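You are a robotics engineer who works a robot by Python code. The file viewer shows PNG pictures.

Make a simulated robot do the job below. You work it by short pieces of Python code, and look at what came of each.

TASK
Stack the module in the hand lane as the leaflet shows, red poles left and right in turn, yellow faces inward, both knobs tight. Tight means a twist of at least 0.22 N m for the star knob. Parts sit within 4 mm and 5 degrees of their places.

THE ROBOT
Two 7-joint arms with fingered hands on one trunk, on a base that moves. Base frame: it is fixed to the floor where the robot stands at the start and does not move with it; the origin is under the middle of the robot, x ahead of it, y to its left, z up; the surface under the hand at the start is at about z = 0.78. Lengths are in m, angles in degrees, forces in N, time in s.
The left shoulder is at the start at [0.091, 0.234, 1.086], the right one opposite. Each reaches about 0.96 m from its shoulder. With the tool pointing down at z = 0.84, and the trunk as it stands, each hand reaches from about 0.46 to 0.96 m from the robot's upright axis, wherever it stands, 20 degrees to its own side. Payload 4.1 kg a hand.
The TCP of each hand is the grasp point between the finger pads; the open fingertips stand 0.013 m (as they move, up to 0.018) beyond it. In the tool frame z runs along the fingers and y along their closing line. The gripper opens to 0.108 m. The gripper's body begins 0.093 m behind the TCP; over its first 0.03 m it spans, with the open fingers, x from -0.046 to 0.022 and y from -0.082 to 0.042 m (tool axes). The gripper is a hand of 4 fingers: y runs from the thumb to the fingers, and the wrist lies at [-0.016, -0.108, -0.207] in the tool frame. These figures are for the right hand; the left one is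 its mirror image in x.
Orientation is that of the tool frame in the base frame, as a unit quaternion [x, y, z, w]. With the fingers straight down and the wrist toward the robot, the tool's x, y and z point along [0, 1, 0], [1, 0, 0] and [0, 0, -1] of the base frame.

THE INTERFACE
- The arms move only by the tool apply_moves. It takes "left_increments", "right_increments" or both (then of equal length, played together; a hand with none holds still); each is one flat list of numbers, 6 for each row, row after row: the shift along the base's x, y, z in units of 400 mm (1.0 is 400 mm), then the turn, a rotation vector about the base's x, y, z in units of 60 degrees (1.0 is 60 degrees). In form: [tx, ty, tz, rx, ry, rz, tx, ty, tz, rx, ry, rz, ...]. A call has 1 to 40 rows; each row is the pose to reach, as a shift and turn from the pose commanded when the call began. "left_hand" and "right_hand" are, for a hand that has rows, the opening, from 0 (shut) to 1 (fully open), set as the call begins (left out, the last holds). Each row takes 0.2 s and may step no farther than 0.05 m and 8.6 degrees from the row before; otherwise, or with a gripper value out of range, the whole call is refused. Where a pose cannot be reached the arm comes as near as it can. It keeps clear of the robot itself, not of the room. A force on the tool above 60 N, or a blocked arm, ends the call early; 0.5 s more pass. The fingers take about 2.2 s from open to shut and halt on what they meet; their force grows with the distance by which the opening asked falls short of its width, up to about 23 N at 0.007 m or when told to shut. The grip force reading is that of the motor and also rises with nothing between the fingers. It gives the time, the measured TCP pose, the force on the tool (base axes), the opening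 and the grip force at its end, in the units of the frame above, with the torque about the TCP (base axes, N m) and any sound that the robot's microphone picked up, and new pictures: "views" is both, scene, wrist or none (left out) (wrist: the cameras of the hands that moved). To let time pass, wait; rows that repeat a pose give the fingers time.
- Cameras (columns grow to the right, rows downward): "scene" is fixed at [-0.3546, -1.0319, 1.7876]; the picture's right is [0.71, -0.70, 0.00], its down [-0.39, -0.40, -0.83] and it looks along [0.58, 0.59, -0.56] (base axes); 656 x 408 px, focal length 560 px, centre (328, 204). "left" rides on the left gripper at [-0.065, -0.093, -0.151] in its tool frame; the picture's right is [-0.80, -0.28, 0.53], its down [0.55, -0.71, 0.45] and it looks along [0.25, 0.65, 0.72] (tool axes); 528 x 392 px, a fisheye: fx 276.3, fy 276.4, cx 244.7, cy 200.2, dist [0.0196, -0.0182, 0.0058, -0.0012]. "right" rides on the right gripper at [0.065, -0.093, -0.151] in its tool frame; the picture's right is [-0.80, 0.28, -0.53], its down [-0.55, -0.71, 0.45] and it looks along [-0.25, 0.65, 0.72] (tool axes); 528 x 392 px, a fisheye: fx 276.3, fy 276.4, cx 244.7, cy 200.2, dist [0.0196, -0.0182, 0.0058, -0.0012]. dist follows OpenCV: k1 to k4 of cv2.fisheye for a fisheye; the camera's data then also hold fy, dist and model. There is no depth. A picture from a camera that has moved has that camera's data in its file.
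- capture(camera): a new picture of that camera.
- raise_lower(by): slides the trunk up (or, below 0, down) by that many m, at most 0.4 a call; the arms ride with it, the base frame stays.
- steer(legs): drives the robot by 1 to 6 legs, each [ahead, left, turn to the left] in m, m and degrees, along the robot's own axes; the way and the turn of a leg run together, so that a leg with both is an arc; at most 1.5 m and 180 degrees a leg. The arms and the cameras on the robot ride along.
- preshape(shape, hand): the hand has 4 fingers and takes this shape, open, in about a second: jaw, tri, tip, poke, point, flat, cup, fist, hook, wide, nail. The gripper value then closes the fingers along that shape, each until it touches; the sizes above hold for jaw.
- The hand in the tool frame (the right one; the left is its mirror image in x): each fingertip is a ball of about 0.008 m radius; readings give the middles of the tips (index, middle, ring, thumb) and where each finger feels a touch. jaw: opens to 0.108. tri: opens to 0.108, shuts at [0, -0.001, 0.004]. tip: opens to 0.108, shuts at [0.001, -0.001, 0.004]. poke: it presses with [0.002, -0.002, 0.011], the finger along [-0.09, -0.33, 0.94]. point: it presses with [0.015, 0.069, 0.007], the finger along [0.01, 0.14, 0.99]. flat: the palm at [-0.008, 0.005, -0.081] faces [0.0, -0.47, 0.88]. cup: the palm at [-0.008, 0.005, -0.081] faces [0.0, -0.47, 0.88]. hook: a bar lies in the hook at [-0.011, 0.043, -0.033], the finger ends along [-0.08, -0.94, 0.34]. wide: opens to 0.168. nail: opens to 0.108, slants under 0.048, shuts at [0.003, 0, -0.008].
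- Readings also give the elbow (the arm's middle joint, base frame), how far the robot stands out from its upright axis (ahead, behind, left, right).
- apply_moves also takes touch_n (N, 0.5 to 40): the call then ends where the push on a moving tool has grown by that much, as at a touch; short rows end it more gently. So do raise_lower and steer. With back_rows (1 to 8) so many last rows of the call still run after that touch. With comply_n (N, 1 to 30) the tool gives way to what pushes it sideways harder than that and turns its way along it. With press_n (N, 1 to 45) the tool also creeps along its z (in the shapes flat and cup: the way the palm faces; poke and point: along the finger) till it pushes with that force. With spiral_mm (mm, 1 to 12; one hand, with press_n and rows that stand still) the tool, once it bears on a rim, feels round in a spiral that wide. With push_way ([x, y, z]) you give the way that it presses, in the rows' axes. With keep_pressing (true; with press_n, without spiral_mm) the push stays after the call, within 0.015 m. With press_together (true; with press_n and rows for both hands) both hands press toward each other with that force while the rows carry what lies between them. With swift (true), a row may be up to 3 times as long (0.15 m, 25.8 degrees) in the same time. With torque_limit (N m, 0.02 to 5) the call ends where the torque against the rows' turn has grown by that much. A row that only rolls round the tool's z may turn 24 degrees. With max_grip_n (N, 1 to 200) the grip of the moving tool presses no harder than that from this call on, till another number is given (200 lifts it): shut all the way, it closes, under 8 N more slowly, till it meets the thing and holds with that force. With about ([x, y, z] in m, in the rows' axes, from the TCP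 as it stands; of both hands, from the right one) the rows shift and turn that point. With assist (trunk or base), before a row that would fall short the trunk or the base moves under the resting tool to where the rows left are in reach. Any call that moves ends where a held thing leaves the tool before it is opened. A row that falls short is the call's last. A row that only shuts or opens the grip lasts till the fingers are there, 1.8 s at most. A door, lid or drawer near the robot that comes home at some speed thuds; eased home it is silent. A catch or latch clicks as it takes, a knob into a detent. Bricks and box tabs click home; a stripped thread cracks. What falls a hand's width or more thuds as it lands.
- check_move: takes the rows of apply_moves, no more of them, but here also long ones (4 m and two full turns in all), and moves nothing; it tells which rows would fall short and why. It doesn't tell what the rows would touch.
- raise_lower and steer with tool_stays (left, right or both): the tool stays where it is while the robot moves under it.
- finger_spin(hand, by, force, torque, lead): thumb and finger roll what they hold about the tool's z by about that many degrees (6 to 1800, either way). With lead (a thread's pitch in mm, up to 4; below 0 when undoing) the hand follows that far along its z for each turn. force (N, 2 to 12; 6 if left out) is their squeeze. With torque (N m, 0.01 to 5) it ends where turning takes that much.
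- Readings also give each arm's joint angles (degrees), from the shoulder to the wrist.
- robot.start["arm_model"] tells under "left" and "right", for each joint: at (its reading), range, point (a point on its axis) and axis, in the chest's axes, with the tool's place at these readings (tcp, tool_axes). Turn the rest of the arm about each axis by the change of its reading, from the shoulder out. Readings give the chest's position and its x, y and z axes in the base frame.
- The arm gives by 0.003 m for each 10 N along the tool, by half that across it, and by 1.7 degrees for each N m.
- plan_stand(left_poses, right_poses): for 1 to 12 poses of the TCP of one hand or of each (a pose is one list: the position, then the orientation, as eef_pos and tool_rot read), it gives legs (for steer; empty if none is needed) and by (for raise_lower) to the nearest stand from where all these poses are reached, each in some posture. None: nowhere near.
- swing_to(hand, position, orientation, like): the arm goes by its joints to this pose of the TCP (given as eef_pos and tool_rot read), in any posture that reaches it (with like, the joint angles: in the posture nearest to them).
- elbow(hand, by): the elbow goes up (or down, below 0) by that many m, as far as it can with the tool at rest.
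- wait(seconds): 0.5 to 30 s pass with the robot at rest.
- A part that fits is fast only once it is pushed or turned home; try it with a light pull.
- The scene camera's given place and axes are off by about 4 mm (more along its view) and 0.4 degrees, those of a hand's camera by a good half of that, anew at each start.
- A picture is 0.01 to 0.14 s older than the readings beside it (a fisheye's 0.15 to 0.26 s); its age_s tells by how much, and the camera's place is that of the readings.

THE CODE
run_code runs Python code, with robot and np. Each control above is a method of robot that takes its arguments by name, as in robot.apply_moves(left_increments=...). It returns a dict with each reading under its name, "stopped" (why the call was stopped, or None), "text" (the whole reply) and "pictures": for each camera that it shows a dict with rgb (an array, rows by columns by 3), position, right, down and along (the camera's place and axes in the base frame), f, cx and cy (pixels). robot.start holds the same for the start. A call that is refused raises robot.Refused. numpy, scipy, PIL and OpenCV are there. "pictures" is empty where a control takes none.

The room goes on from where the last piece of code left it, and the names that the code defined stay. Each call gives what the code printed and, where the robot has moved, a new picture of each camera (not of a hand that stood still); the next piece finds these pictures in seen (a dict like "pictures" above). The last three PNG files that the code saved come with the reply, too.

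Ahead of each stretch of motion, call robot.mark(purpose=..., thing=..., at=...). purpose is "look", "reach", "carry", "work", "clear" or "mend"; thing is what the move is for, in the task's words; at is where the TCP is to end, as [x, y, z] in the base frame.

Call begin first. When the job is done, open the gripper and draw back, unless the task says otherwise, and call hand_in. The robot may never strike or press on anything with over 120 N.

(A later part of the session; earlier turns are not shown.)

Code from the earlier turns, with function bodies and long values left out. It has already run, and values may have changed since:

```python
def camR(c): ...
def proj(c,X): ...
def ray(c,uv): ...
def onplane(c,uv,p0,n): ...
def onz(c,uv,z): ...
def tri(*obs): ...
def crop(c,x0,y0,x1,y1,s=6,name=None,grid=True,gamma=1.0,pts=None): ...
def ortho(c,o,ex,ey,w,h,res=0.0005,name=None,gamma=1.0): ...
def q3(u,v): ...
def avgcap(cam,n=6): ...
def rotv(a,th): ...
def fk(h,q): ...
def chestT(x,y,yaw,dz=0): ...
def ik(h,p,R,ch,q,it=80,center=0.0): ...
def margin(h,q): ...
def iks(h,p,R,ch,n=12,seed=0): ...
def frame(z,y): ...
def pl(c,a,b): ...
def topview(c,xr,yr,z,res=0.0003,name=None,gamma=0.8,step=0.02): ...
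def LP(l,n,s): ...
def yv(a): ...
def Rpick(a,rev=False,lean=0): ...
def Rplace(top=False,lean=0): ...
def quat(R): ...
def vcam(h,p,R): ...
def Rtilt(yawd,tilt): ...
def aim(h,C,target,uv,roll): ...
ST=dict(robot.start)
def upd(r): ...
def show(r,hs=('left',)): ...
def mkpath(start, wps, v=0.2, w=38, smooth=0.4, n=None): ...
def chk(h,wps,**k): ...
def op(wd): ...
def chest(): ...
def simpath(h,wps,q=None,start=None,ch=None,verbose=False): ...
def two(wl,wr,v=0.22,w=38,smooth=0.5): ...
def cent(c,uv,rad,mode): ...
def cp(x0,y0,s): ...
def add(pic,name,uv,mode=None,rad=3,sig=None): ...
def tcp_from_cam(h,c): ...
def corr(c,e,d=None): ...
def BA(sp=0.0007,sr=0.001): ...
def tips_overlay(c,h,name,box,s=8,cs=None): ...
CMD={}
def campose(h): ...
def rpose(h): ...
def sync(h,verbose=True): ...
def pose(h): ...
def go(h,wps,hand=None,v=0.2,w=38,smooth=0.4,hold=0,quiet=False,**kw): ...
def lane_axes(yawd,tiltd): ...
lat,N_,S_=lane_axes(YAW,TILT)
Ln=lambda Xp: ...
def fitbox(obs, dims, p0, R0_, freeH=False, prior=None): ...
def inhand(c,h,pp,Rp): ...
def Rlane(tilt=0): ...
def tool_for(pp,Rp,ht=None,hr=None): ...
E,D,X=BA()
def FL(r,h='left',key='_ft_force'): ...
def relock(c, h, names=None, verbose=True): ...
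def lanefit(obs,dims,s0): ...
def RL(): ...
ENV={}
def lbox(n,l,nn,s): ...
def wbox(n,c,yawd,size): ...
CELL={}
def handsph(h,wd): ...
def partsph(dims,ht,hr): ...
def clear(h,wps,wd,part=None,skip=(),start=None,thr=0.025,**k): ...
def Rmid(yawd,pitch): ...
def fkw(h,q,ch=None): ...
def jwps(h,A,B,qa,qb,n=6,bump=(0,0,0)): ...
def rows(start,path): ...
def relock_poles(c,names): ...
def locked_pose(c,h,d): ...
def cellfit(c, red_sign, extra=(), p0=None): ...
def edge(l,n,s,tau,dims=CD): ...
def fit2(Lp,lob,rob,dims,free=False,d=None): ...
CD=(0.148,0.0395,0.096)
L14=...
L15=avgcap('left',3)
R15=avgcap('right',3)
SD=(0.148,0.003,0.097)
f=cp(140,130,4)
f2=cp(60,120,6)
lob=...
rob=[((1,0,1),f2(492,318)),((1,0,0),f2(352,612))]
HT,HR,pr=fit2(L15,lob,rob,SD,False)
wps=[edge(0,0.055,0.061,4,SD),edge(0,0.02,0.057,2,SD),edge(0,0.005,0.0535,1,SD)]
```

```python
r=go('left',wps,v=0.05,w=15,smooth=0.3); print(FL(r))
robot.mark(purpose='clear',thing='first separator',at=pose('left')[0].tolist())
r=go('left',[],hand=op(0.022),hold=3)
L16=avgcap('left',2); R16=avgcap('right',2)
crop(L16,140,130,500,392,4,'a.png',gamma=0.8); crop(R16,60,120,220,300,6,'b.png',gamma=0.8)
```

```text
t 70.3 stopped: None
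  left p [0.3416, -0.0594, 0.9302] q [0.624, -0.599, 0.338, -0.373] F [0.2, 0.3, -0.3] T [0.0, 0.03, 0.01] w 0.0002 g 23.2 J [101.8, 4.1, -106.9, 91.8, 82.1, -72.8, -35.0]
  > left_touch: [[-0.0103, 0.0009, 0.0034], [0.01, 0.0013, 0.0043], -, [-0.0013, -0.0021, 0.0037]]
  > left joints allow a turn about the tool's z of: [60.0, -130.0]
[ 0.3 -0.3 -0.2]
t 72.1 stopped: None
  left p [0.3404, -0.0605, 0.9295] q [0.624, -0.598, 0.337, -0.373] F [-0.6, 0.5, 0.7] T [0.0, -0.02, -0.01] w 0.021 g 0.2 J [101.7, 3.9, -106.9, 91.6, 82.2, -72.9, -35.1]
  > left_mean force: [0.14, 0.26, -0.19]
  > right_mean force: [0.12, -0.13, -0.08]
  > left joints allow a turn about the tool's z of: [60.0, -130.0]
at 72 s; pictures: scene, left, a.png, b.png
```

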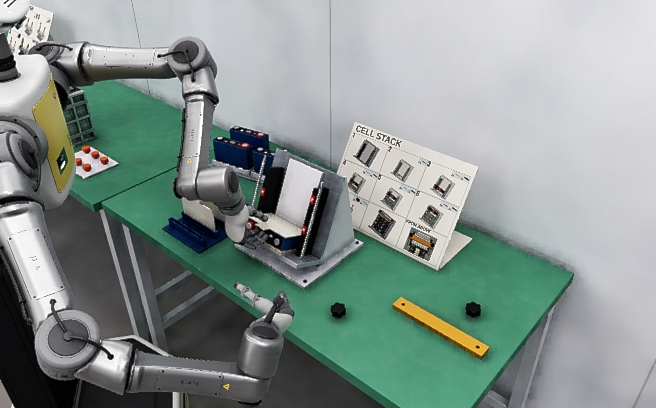

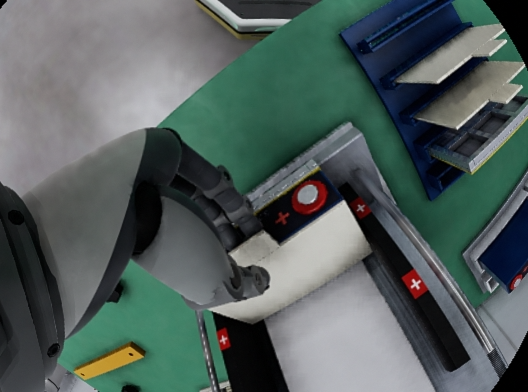

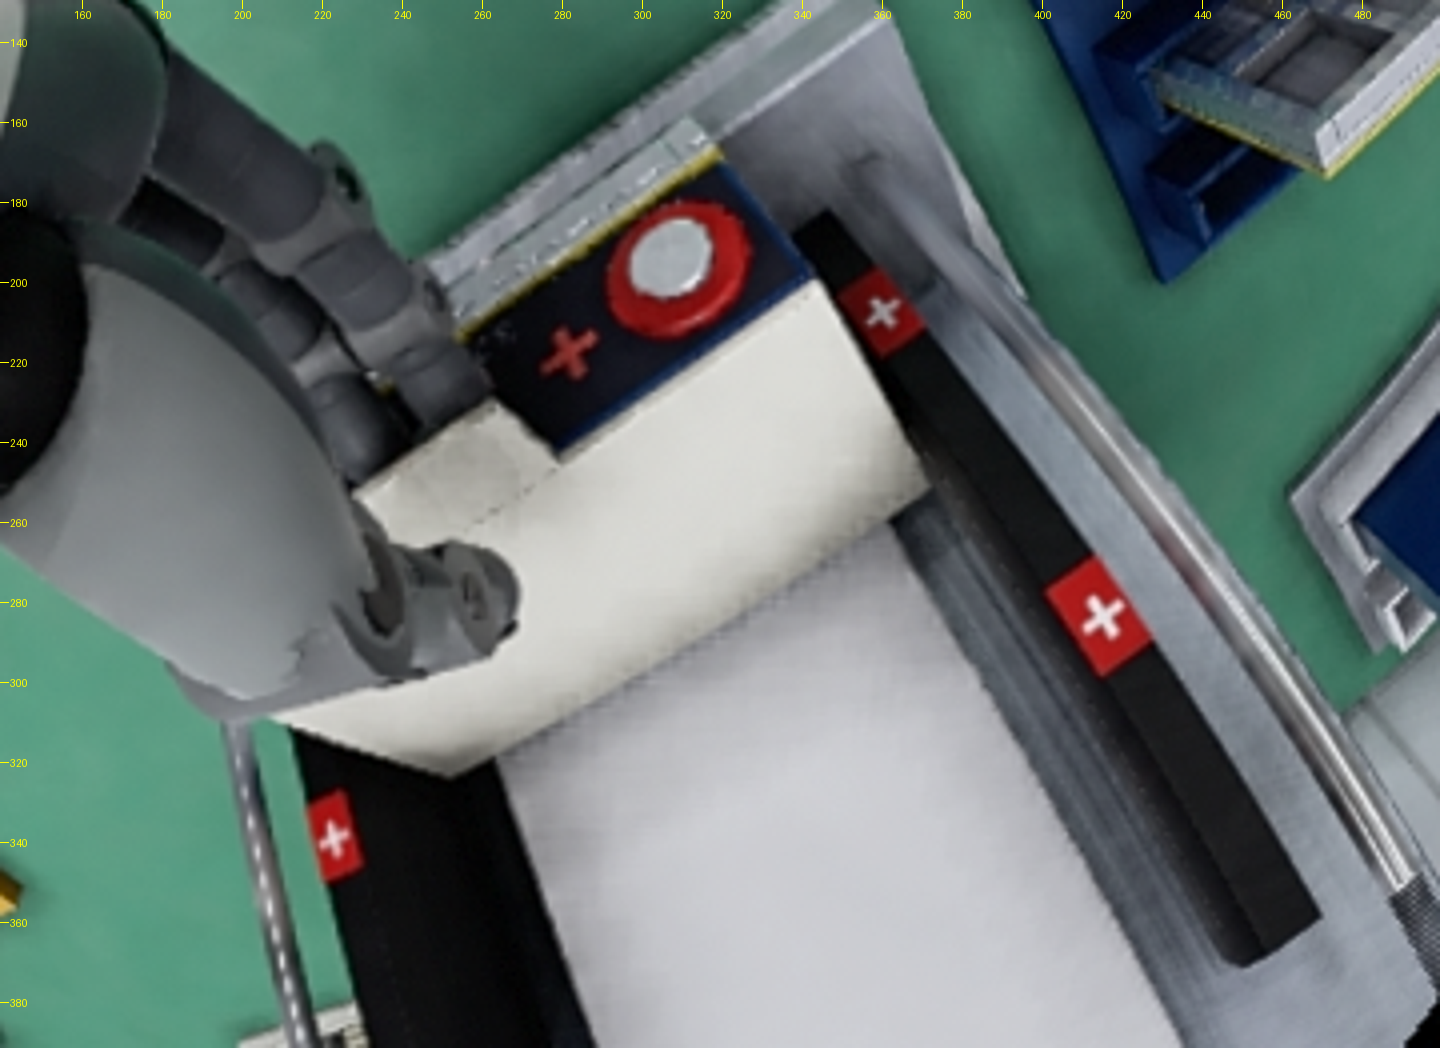

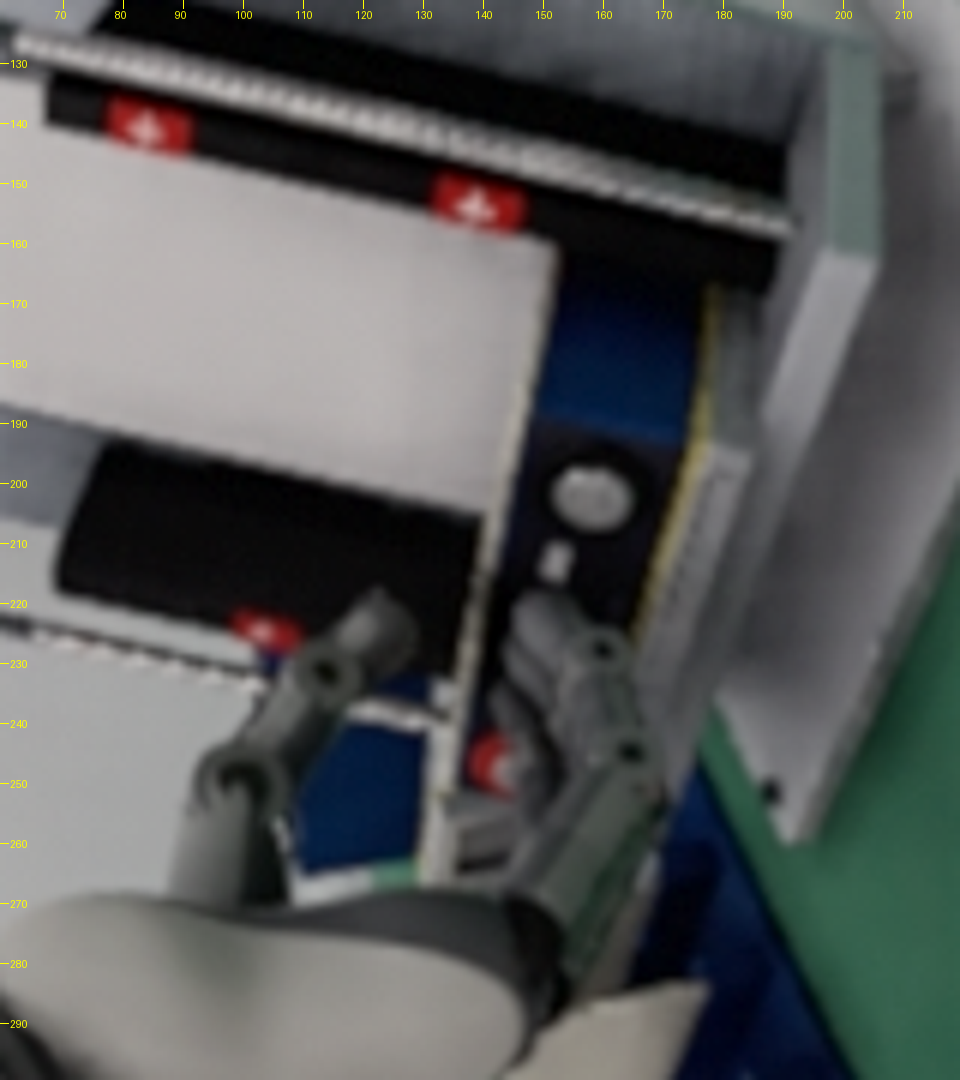

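```python
cl=relock(L16,'left'); f=cp(140,130,4)
for nm,xy in dict(frontL=(819,283),backL=(932,489),backR=(453,779),tabL=(499,404),tabR=(357,497),tabroot=(559,465)).items(): print(nm,(Ln(onplane(cl,f(*xy),LP(0,0,0.0545),S_))*1000).round(1))
lbox('stack',(-0.074,0.074),(0,0.098),(0,0.0545)); lbox('tabA',(-0.018,0.018),(0.09,0.121),(0.0515,0.0545))
cC,yC=CELL['NR']; Rg=Rpick(yC,True); p,R=pose('left')
wps=[(p+0.04*N_+0.003*S_,R,0.1),(np.array([0.31,0.08,1.0]),Rmid(-175,42)),(np.array([0.42,0.2,1.01]),Rmid(-172,20)),(cC+[-0.01,0,0.085],Rg),(cC+[0,0,0.035],Rg,0.1)]
clear('left',wps,0.04,v=0.22,w=38,smooth=0.5,thr=0.04); print(simpath('left',wps)[:3]); r_=chk('left',wps+[(cC-[0,0,0.008],Rg)],v=0.22,w=38,smooth=0.5)
```

```text
relock [('labL1', [-0.8, 1.3]), ('labL2', [-0.8, 1.3]), ('labR1', [-0.2, 0.9])] [-0.7  0.9  0.   0.8  0.3 -0.2]
frontL [73.7 98.9 54.5]
backL [74.  -0.1 54.5]
backR [-73.4   0.1  54.5]
tabL [ 18.8 121.9  54.5]
tabR [-11.  122.6  54.5]
tabroot [17.3 98.2 54.5]
clear {'hand-foot': (32, 0.0), 'hand-stack': (9, 0.0), 'hand-tabA': (14, 0.05), 'hand-cellNR': (20, 0.98)} rows 20
(array([  72.0768,   46.4426,  -74.9263,   46.7593,  123.7009,  -97.6131, -119.4831]), np.float64(15.46019600322768), np.float64(4.670935128286706e-16))
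rows 21
every row is in reach
left fingertips at the last pose, as now bent (base frame): [[0.643, 0.282, 0.873], [0.647, 0.263, 0.874], [0.652, 0.246, 0.878], [0.682, 0.283, 0.875]]
at 72 s; pictures: scene
```

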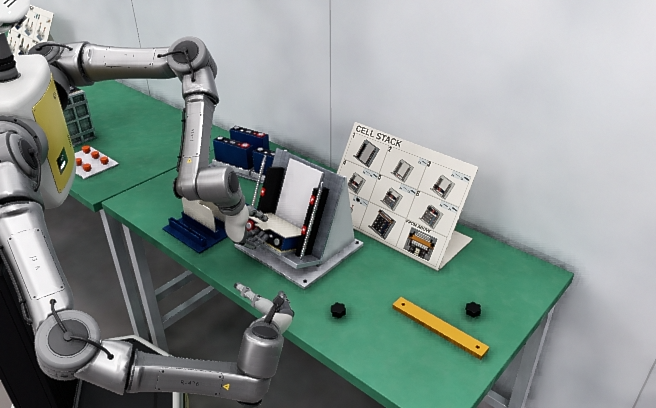

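```python
robot.mark(purpose='reach',thing='second cell',at=(cC-[0,0,0.007]).tolist())
r=go('left',wps,hand=op(0.056),v=0.22,w=38,smooth=0.5); sync('left')
L17=avgcap('left',3); c=corr(L17,E['left'])
topview(c,(0.58,0.74),(0.19,0.42),0.885,res=0.0002,name='a.png',step=0.01)
d=relock_poles(L17,['pNRb','pNLr']); print(locked_pose(L17,'left',d)[0])
```

```text
t 76.5 stopped: None
  left p [0.6625, 0.2773, 0.9219] q [0.798, -0.602, 0.001, 0.0] F [-0.3, -1.0, 0.3] T [0.02, -0.01, -0.03] w 0.054 g 0.1 J [75.5, 48.4, -83.5, 50.0, 130.5, -93.9, -119.9]
  > left joints allow a turn about the tool's z of: [70.0, -100.0]
sync left cam [0.6641 0.2796 0.9207] read-cam [-1.6 -2.3  1.2] [-0.12 -0.07  0.17] cam-cmd [1.  0.4 0.7] [ 0.05 -0.02 -0.1 ]
relock [('pNRb', [2.7, 2.3]), ('pNLr', [1.4, 2.4])] [-1.3 -0.8  1.7 -0.3  0.6 -0.1] [-1.2 -0.3  0.9 -0.1 -1.  -0.7  1.4 -0.2  0.4 -0.1]
[0.6628 0.2788 0.9225]
at 77 s; pictures: scene, left, a.png
```

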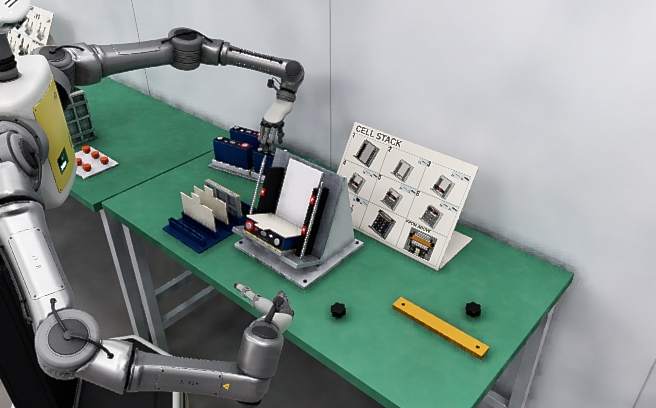

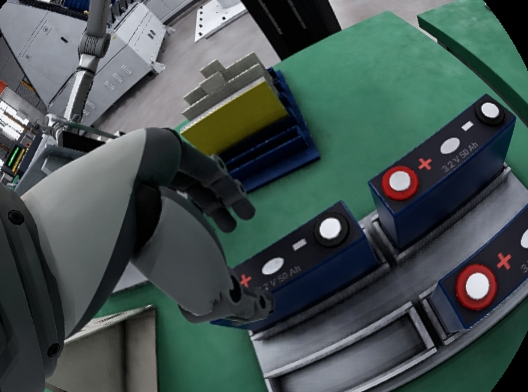

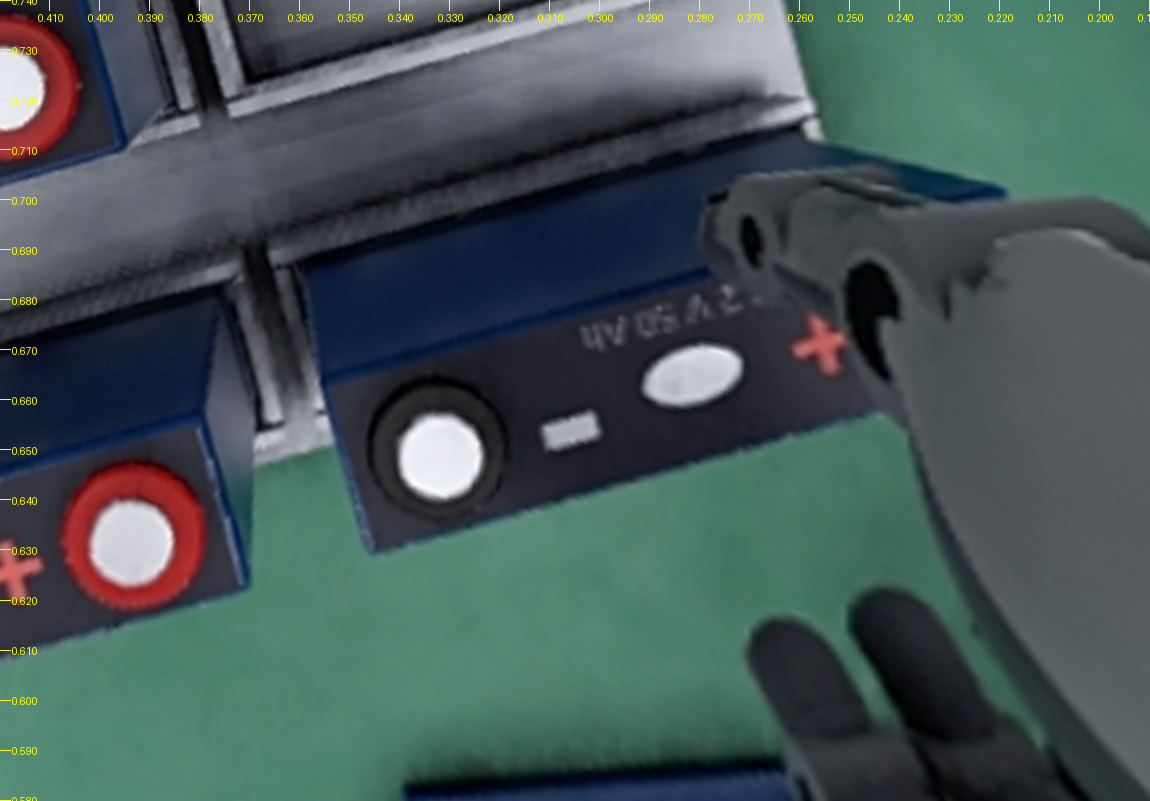

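```python
CMD['left']=locked_pose(L17,'left',d); g=np.array([cC[0],cC[1],0.879])
r=go('left',[(g+[0,0,0.02],Rg,0.08),(g,Rg,0.04)],smooth=0.3,quiet=True)
r=go('left',[],hand=0,hold=2); print(r['left_fingertips'])
if r['left_grip_force']>15 and r['left_gripper_width']>0.02:
    robot.mark(purpose='carry',thing='second cell',at=LP(0,0.13,0.075).tolist())
    r=go('left',[(g+[0,0,0.03],Rg,0.05),(g+[-0.01,0,0.11],Rg,0.12)]); print(r['left_fingertips']); sync('left')
    L18=avgcap('left',2); crop(L18,140,130,420,380,4,'a.png',gamma=0.6)
```

```text
t 80.1 stopped: None
  left p [0.6612, 0.2773, 0.8779] q [0.796, -0.605, 0.002, 0.0] F [-0.3, 0.1, 0.0] T [-0.01, 0.0, -0.09] w 0.033 g 23.2 J [72.7, 44.5, -84.3, 44.7, 129.6, -92.3, -123.7]
  > left_mean force: [-0.38, -0.23, -0.27]
  > left_touch: [[-0.0082, 0.0181, 0.0037], [0.0094, 0.0176, 0.0041], [0.0289, 0.0176, 0.0015], [0.0021, -0.0211, 0.0028]]
  > right_mean force: [0.12, -0.12, 0.01]
  > left joints allow a turn about the tool's z of: [70.0, -100.0]
[[-0.0081, 0.0226, 0.0038], [0.0089, 0.0243, 0.0041], [0.0287, 0.0228, 0.001], [0.0018, -0.0255, 0.0033]]
t 82.4 stopped: None
  left p [0.6518, 0.2792, 0.9871] q [0.797, -0.604, 0.001, 0.001] F [0.4, -0.5, -10.6] T [-0.04, 0.01, -0.02] w 0.0297 g 22.7 J [80.9, 55.1, -84.5, 60.6, 133.8, -94.3, -113.7]
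  > left_touch: [[-0.0093, 0.0178, 0.0035], [0.0102, 0.018, 0.0038], [0.0284, 0.018, -0.0001], [0.0011, -0.0205, 0.0026]]
  > left joints allow a turn about the tool's z of: [80.0, -90.0]
[[-0.0089, 0.0235, 0.0038], [0.0095, 0.0236, 0.0041], [0.0282, 0.0227, 0.0005], [0.0018, -0.0255, 0.0033]]
sync left cam [0.6535 0.2784 0.9865] read-cam [-1.7  0.8  0.6] [-0.05  0.04 -0.08] cam-cmd [ 0.5 -0.9 -2.5] [-0.11 -0.06 -0.1 ]
at 82 s; pictures: scene, left, a.png
```

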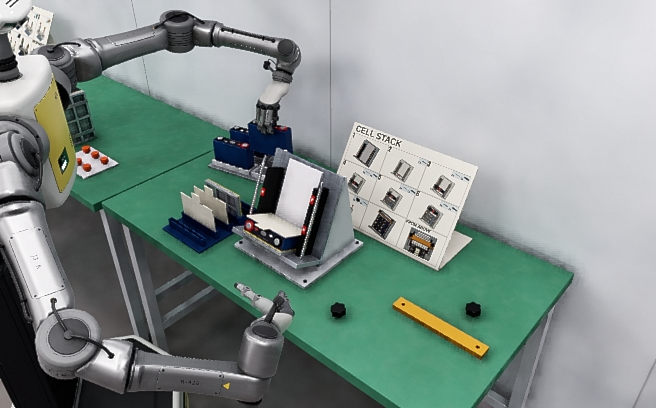

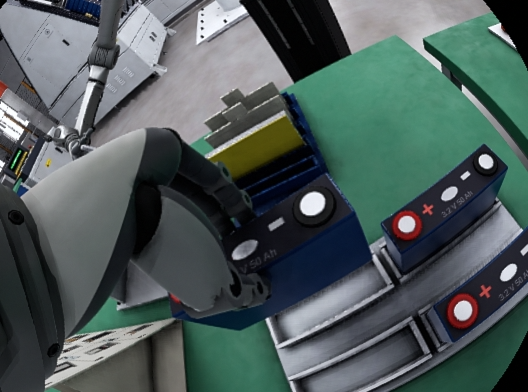

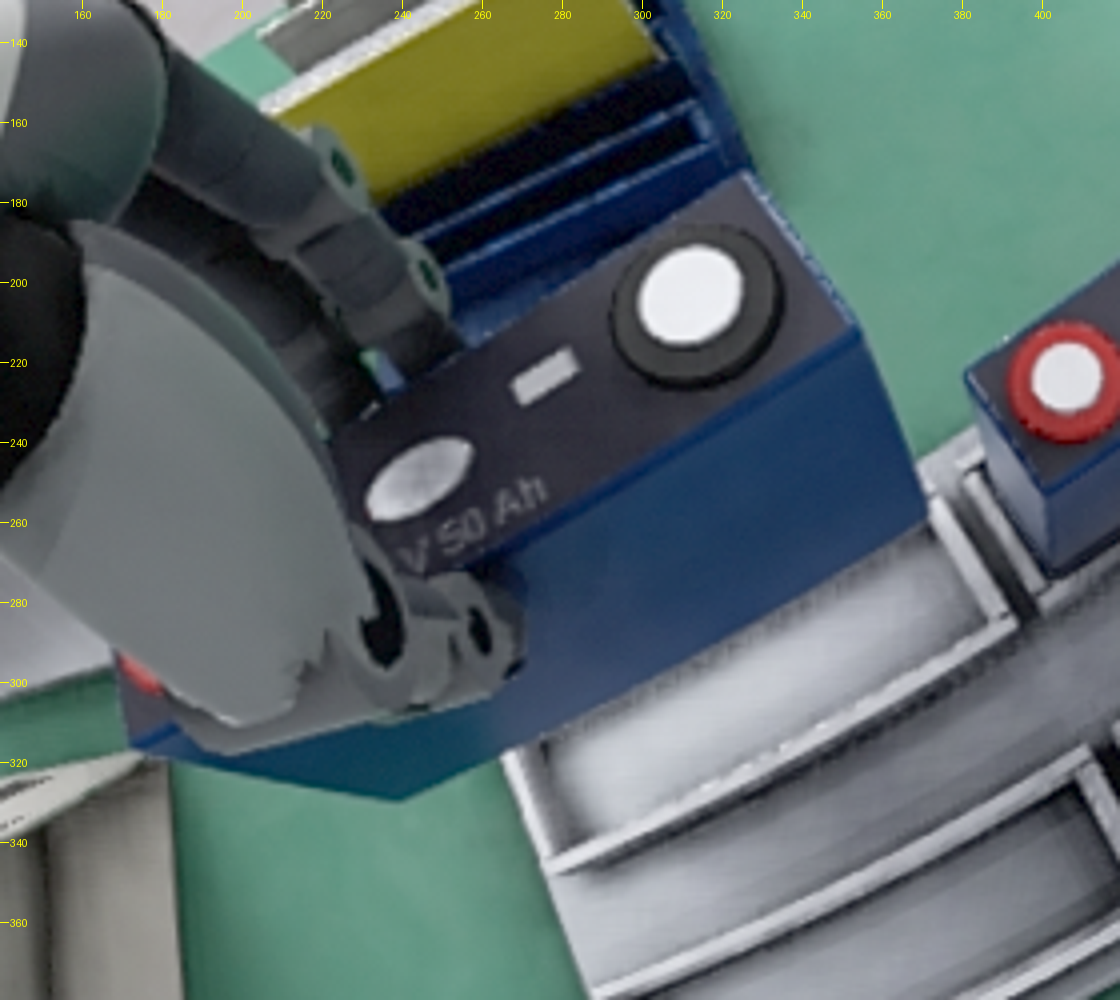

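```python
HT,HR=np.array([-0.0012,-0.0009,-0.0052]),np.eye(3)
del ENV['cellNR']
def cellfront(s0): return [edge(0.20,0.108,s0+0.055,56),edge(0.09,0.108,s0+0.036,53),edge(0,0.10,s0+0.022,50)]
wps=[(np.array([0.55,0.26,1.03]),Rpick(-168)),(np.array([0.44,0.225,1.055]),Rpick(-172))]+cellfront(0.0545)
print([w_[0] for w_ in wps])
clear('left',wps,0.036,partsph(CD,HT,HR),v=0.16,w=34,smooth=0.6,thr=0.04); r_=chk('left',wps,v=0.16,w=34,smooth=0.6)
if 'every row is in reach' in r_['text']:
    r=go('left',wps,v=0.16,w=34,smooth=0.6); print(r['left_fingertips']); sync('left')
    L19=avgcap('left',3); R19=avgcap('right',3)
    crop(L19,140,130,500,392,4,'a.png',gamma=0.6); crop(R19,10,100,210,300,6,'b.png',gamma=0.6)
```

```text
[array([0.55, 0.26, 1.03]), array([0.44 , 0.225, 1.055]), array([0.3587, 0.1411, 1.0669]), array([0.3548, 0.0304, 1.0496]), array([ 0.3586, -0.0595,  1.0333])]
clear {'part-cellNL': (22, 0.0), 'part-rod1': (19, 0.6), 'part-rail1': (24, 0.95), 'part-stack': (22, 0.98), 'part-tabA': (22, 0.98), 'part-rail-1': (24, 0.98), 'part-rod-1': (32, 0.98)} rows 21
rows 21
every row is in reach
left fingertips at the last pose, as now bent (base frame): [[0.336, -0.052, 1.024], [0.337, -0.071, 1.024], [0.338, -0.089, 1.028], [0.384, -0.059, 1.039]]
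t 87.3 stopped: None
  left p [0.3552, -0.0596, 1.0337] q [0.729, -0.671, 0.092, -0.1] F [0.4, 0.4, -10.9] T [-0.05, 0.16, -0.04] w 0.0296 g 22.8 J [100.0, 22.6, -86.3, 82.2, 123.3, -71.0, -71.4]
  > left_touch: [[-0.0088, 0.0182, 0.0052], [0.0088, 0.0188, 0.004], [0.0271, 0.0172, 0.0], [0.0018, -0.0213, 0.0032]]
  > left joints allow a turn about the tool's z of: [120.0, -50.0]
[[-0.0089, 0.0235, 0.0038], [0.0092, 0.0236, 0.0038], [0.0262, 0.0226, 0.0006], [0.0018, -0.0255, 0.0033]]
sync left cam [ 0.3573 -0.0596  1.0337] read-cam [-2.1 -0.   0. ] [ 0.01 -0.02 -0.05] cam-cmd [-1.3 -0.   0.4] [-0.04  0.4   0.29]
at 87 s; pictures: scene, left, a.png, b.png
```

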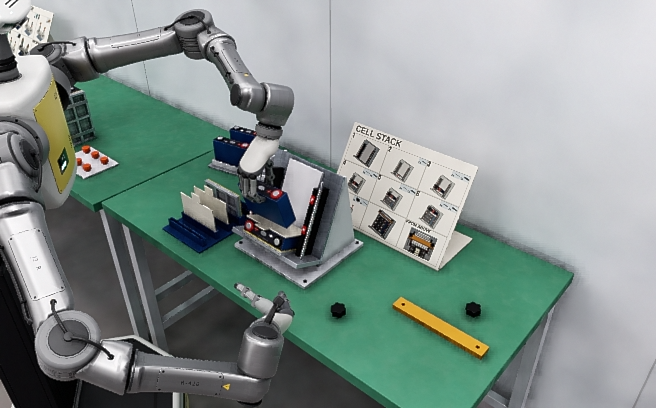

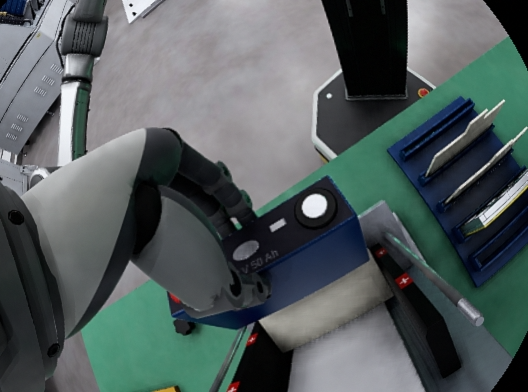

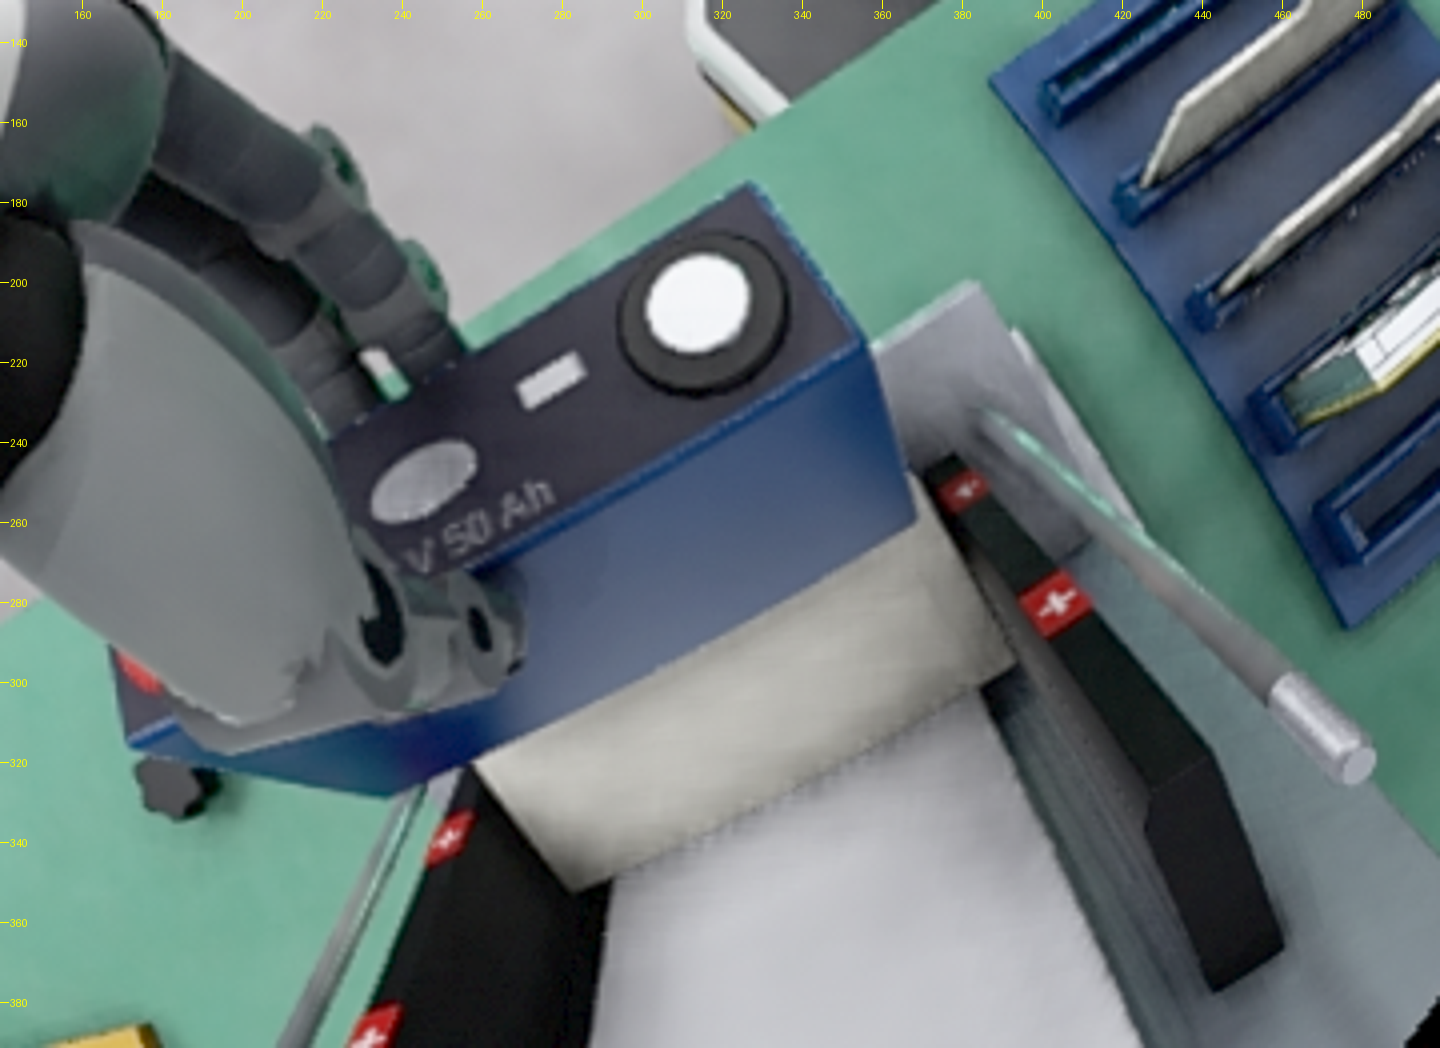

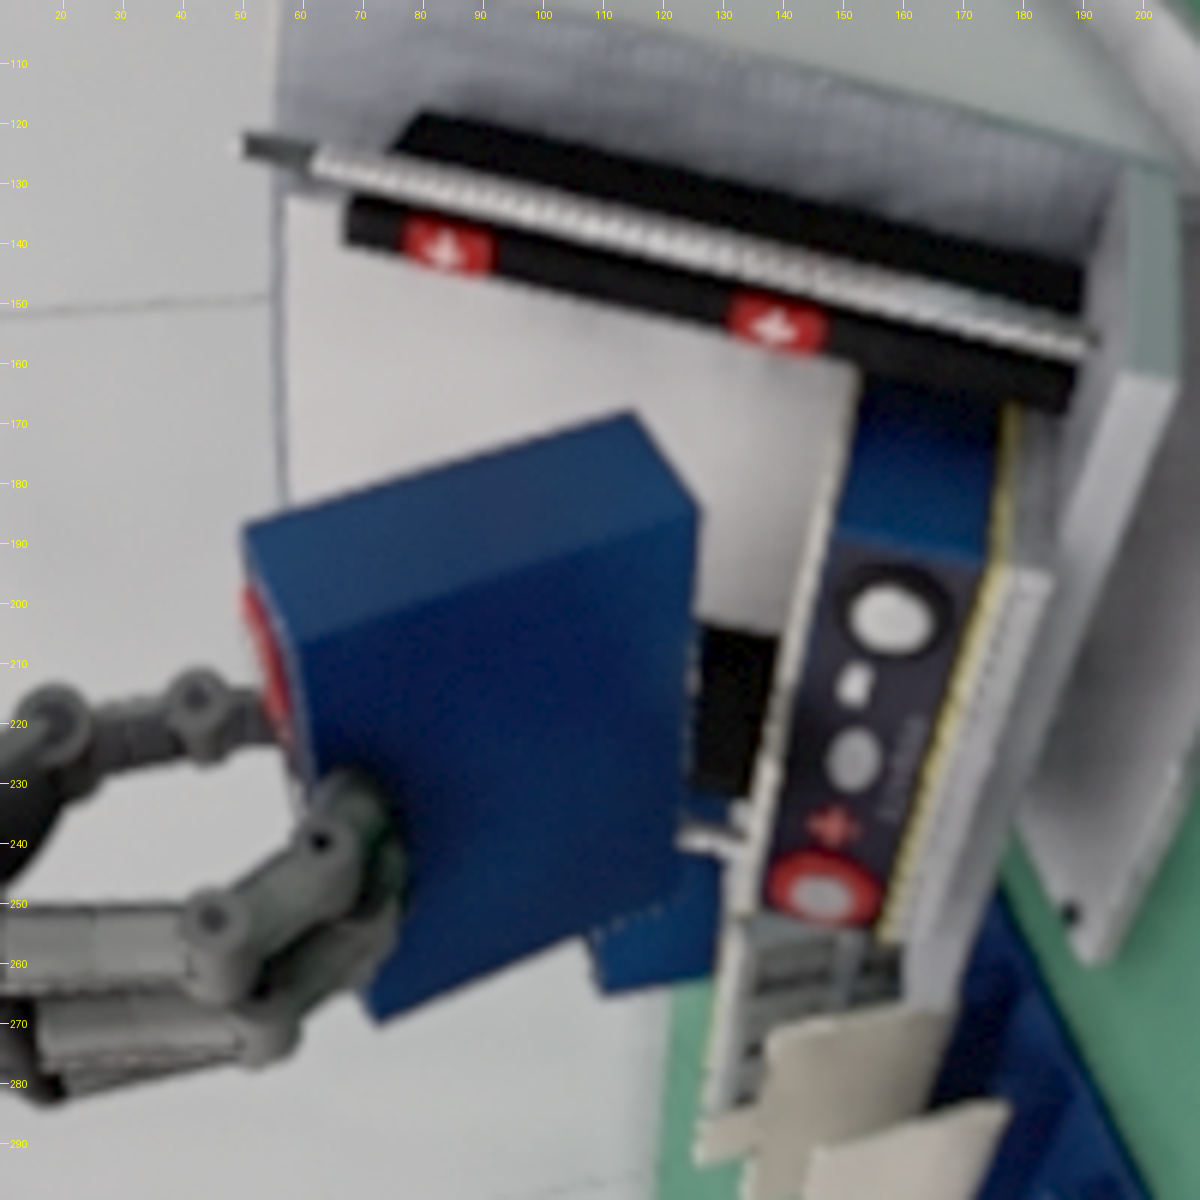

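```python
f=cp(140,130,4); f2=cp(10,100,6)
lob=[((-1,1,0),f(751,179)),((-1,-1,0),f(868,343)),((-1,-1,1),f(916,521)),((1,-1,0),f(127,749)),((1,-1,1),f(388,799)),((-0.745,0,-0.045),f(698,303)),((0,0,-0.005),f(424,482))]
rob=[((1,-1,0),f2(243,524)),((1,1,0),f2(303,642)),((1,-1,1),f2(634,408)),((1,1,1),f2(701,510)),((-1,1,0),f2(378,1029))]
CV=(0.145,0.0373,0.0945)
ht,hr,pr=fit2(L19,lob,rob,CV,False)
CD=(0.148,0.0395,0.0972); HT,HR=ht-[0,0,0.0014],hr; CMD['left']=pr
s0=0.0545
def layover(s0,ne=0.0435,l=0): return [edge(l,0.075,s0+0.006,42),edge(l,ne+0.009,s0+0.0035,24),edge(l,ne+0.0015,s0+0.002,9),edge(l,ne,s0+0.0005,1)]
wps=layover(s0)
clear('left',wps,0.032,partsph(CD,HT,HR),v=0.06,w=22,smooth=0.4,thr=0.02); r_=chk('left',wps,v=0.06,w=22,smooth=0.4)
for w_ in wps[-2:]: print([(Ln(w_[0]+w_[1]@np.array(t))*1000).round(1) for t in ST['left_fingertips']])
```

```text
relock [('labL2', [-0.8, 1.3]), ('labR1', [-2.5, 0.1])] [-0.1  1.1 -2.   1.3 -0.4  2.3]
in hand mm [-1.6 -1.1 -3.1] deg [-1.   3.4  0.1] dims [145.   37.3  94.5] res [-0.1 -0.4 -0.6 -0.1  1.  -0.4  0.  -0.7 -0.5 -0.2  0.7  0.2  0.2 -0.   0.1 -0.9 -1.3 -0.1  0.2 -0.8  1.  -0.7 -0.1 -0.5]
 lane: top [  1.7 145.6 159.1] edge [ -3.7 101.3  73.7] x-axis [-0.998  0.031  0.046] tau 51.4 tool-cmd [ 0.1  1.2 -2.1]
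clear {'hand-tabA': (1, 0.98), 'part-stack': (0, 0.98), 'part-tabA': (1, 0.98), 'part-rail1': (4, 0.79), 'part-rail-1': (4, 0.26)} rows 14
rows 14
every row is in reach
left fingertips at the last pose, as now bent (base frame): [[0.327, -0.054, 0.934], [0.329, -0.072, 0.933], [0.328, -0.09, 0.935], [0.347, -0.063, 0.979]]
[array([  7.7, 132.4,  65.3]), array([-10.4, 131.4,  65.1]), array([-27.5, 133.4,  66.4]), array([ -2.9, 125.5, 113.9])]
[array([  7.7, 131.3,  51.6]), array([-10.4, 130.2,  51.5]), array([-27.5, 132.4,  52.5]), array([ -2.9, 131.2, 100.6])]
at 87 s; pictures: scene
```

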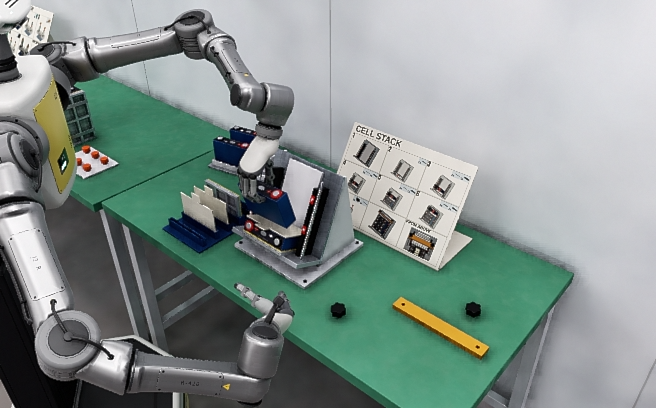

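```python
wps=layover(s0,0.045)
r=go('left',wps,v=0.06,w=22,smooth=0.4); print(r['left_fingertips'],FL(r))
L20=avgcap('left',2); R20=avgcap('right',2)
crop(L20,140,130,500,392,4,'a.png',gamma=0.6); crop(R20,60,120,220,300,6,'b.png',gamma=0.6)
```

```text
t 90.6 stopped: None
  left p [0.3328, -0.0622, 0.958] q [0.621, -0.56, 0.354, -0.42] F [1.0, 1.5, -7.0] T [0.15, 0.17, 0.0] w 0.0296 g 23.1 J [111.8, -1.3, -112.2, 90.2, 91.1, -71.0, -30.2]
  > left_touch: [[-0.0087, 0.0195, 0.005], [0.0107, 0.02, 0.0061], [0.0278, 0.0186, 0.0003], [0.0023, -0.0199, 0.0027]]
  > left joints allow a turn about the tool's z of: [40.0, -130.0]
[[-0.0076, 0.0242, 0.0053], [0.0096, 0.0253, 0.0049], [0.0282, 0.0248, 0.0004], [0.0019, -0.025, 0.0026]] [ 1.4 -3.9 -5.9]
at 91 s; pictures: scene, left, a.png, b.png
```

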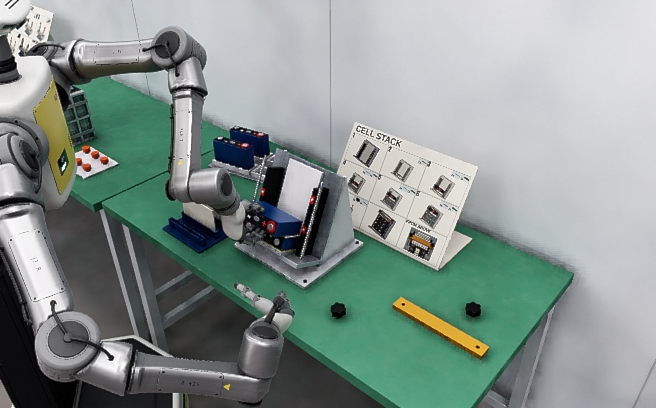

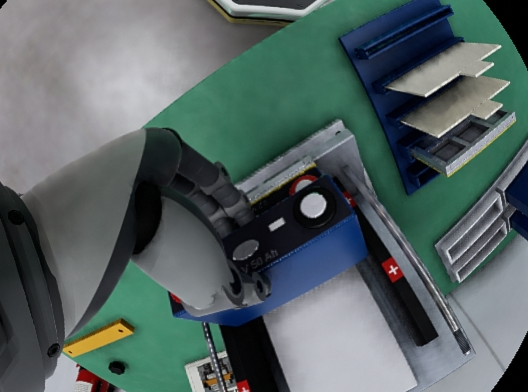

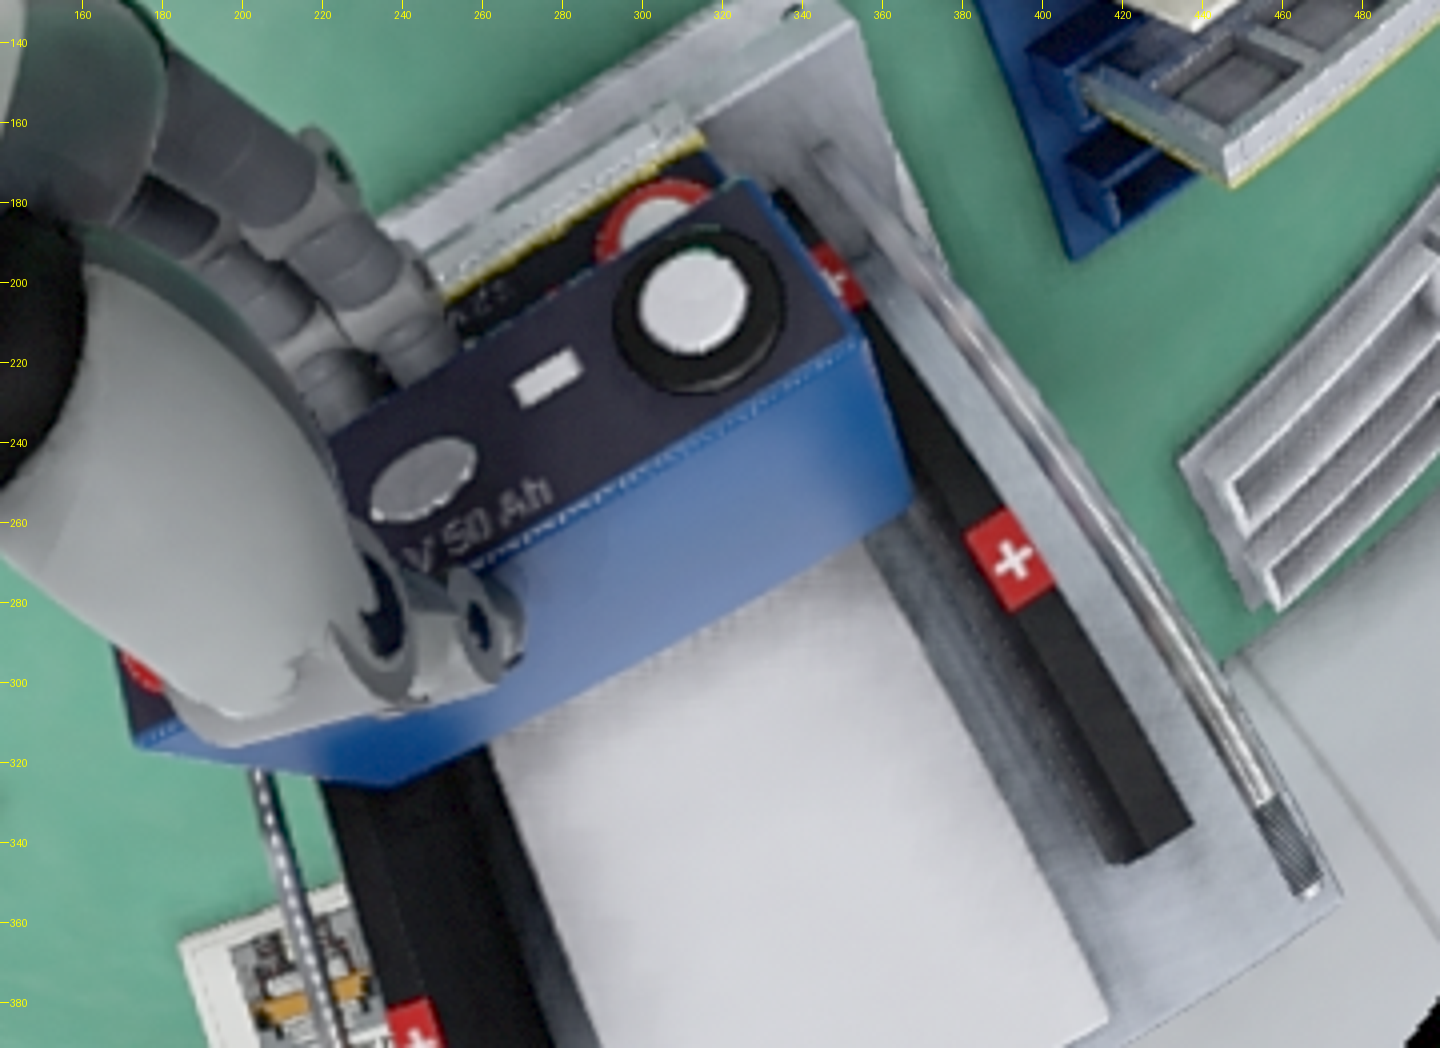

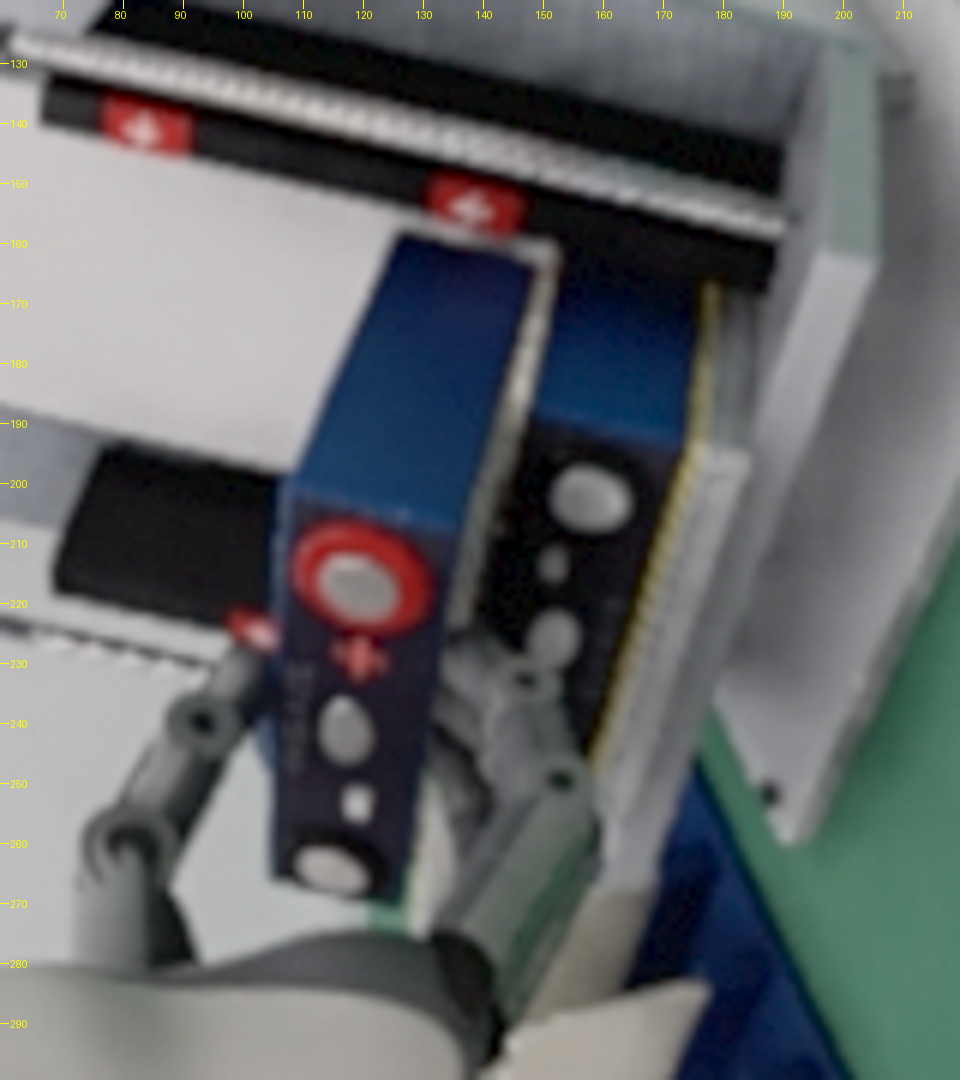

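```python
f=cp(140,130,4); f2=cp(60,120,6)
lob=[((-1,1,0),f(748,177)),((-1,-1,0),f(863,342)),((-1,-1,1),f(914,501)),((1,-1,0),f(133,748)),((1,-1,1),f(386,789)),((-0.745,0,-0.045),f(693,302)),((0,0,-0.005),f(424,480))]
rob=[((1,-1,0),f2(288,483)),((1,1,0),f2(458,527)),((1,-1,1),f2(396,233)),((1,1,1),f2(536,265)),((-1,1,0),f2(400,903)),((0.745,0,-0.045),f2(357,590)),((-0.745,0,-0.045),f2(332,870)),((0,0,-0.005),f2(346,731))]
ht2,hr2,pr2=fit2(L20,lob,rob,CV,False)
for s in ((-1,1,1),(1,1,1),(-1,-1,1),(1,-1,1),(-1,1,0),(1,1,0)):
    print(s,(Ln(pr2[0]+pr2[1]@(ht2-[0,0,0.0014]+hr2@(np.array(s)*[0.074,0.01975,0.0972])))*1000).round(1))
```

```text
relock [('labL2', [-1.2, 0.1])] [ 0.1  0.8  0.4  0.3 -0.2  0.3]
in hand mm [-1.4 -0.2 -2.4] deg [-2.9  3.1 -0.1] dims [145.   37.3  94.5] res [-0.6 -1.  -0.3 -0.5 -0.4  1.  -0.2 -0.6  0.1 -0.8  1.1 -0.1  0.1  0.  -0.8  0.  -0.   0.1 -0.4 -1.2  0.3 -0.2 -0.7  0.8 -0.  -1.3 -0.6 -0.4 -0.5 -0.6]
 lane: top [ -0.3 138.4  78.2] edge [ 0.3 44.7 55.7] x-axis [-1.    -0.006 -0.004] tau 2.4 tool-cmd [ 1.3 -0.1  2.6]
(-1, 1, 1) [74.3 44.  54.7]
(1, 1, 1) [-73.7  43.   54.2]
(-1, -1, 1) [74.1 42.3 94.2]
(1, -1, 1) [-73.9  41.4  93.6]
(-1, 1, 0) [ 73.6 141.1  58.8]
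(1, 1, 0) [-74.4 140.1  58.2]
at 91 s; pictures: none, as the robot has not moved
```

```python
robot.mark(purpose='clear',thing='second cell',at=pose('left')[0].tolist())
r=go('left',[],hand=op(0.054),hold=3); print(r['left_fingertips'])
L21=avgcap('left',2); R21=avgcap('right',2)
crop(L21,140,130,500,392,4,'a.png',gamma=0.6); crop(R21,60,120,220,300,6,'b.png',gamma=0.6)
```

```text
t 93.1 stopped: None
  left p [0.3329, -0.0618, 0.9577] q [0.622, -0.557, 0.355, -0.42] F [-0.4, -0.1, -0.2] T [0.01, 0.04, -0.02] w 0.0544 g 0.1 J [111.8, -1.3, -112.3, 90.3, 90.8, -70.8, -30.0]
  > left_mean force: [0.16, 0.0, -1.31]
  > right_mean force: [0.09, -0.04, -0.07]
  > left joints allow a turn about the tool's z of: [40.0, -130.0]
[[-0.0091, 0.0353, 0.0048], [0.0095, 0.0339, 0.0036], [0.0277, 0.0348, 0.0007], [0.0031, -0.0367, 0.003]]
at 93 s; pictures: scene, left, a.png, b.png
```

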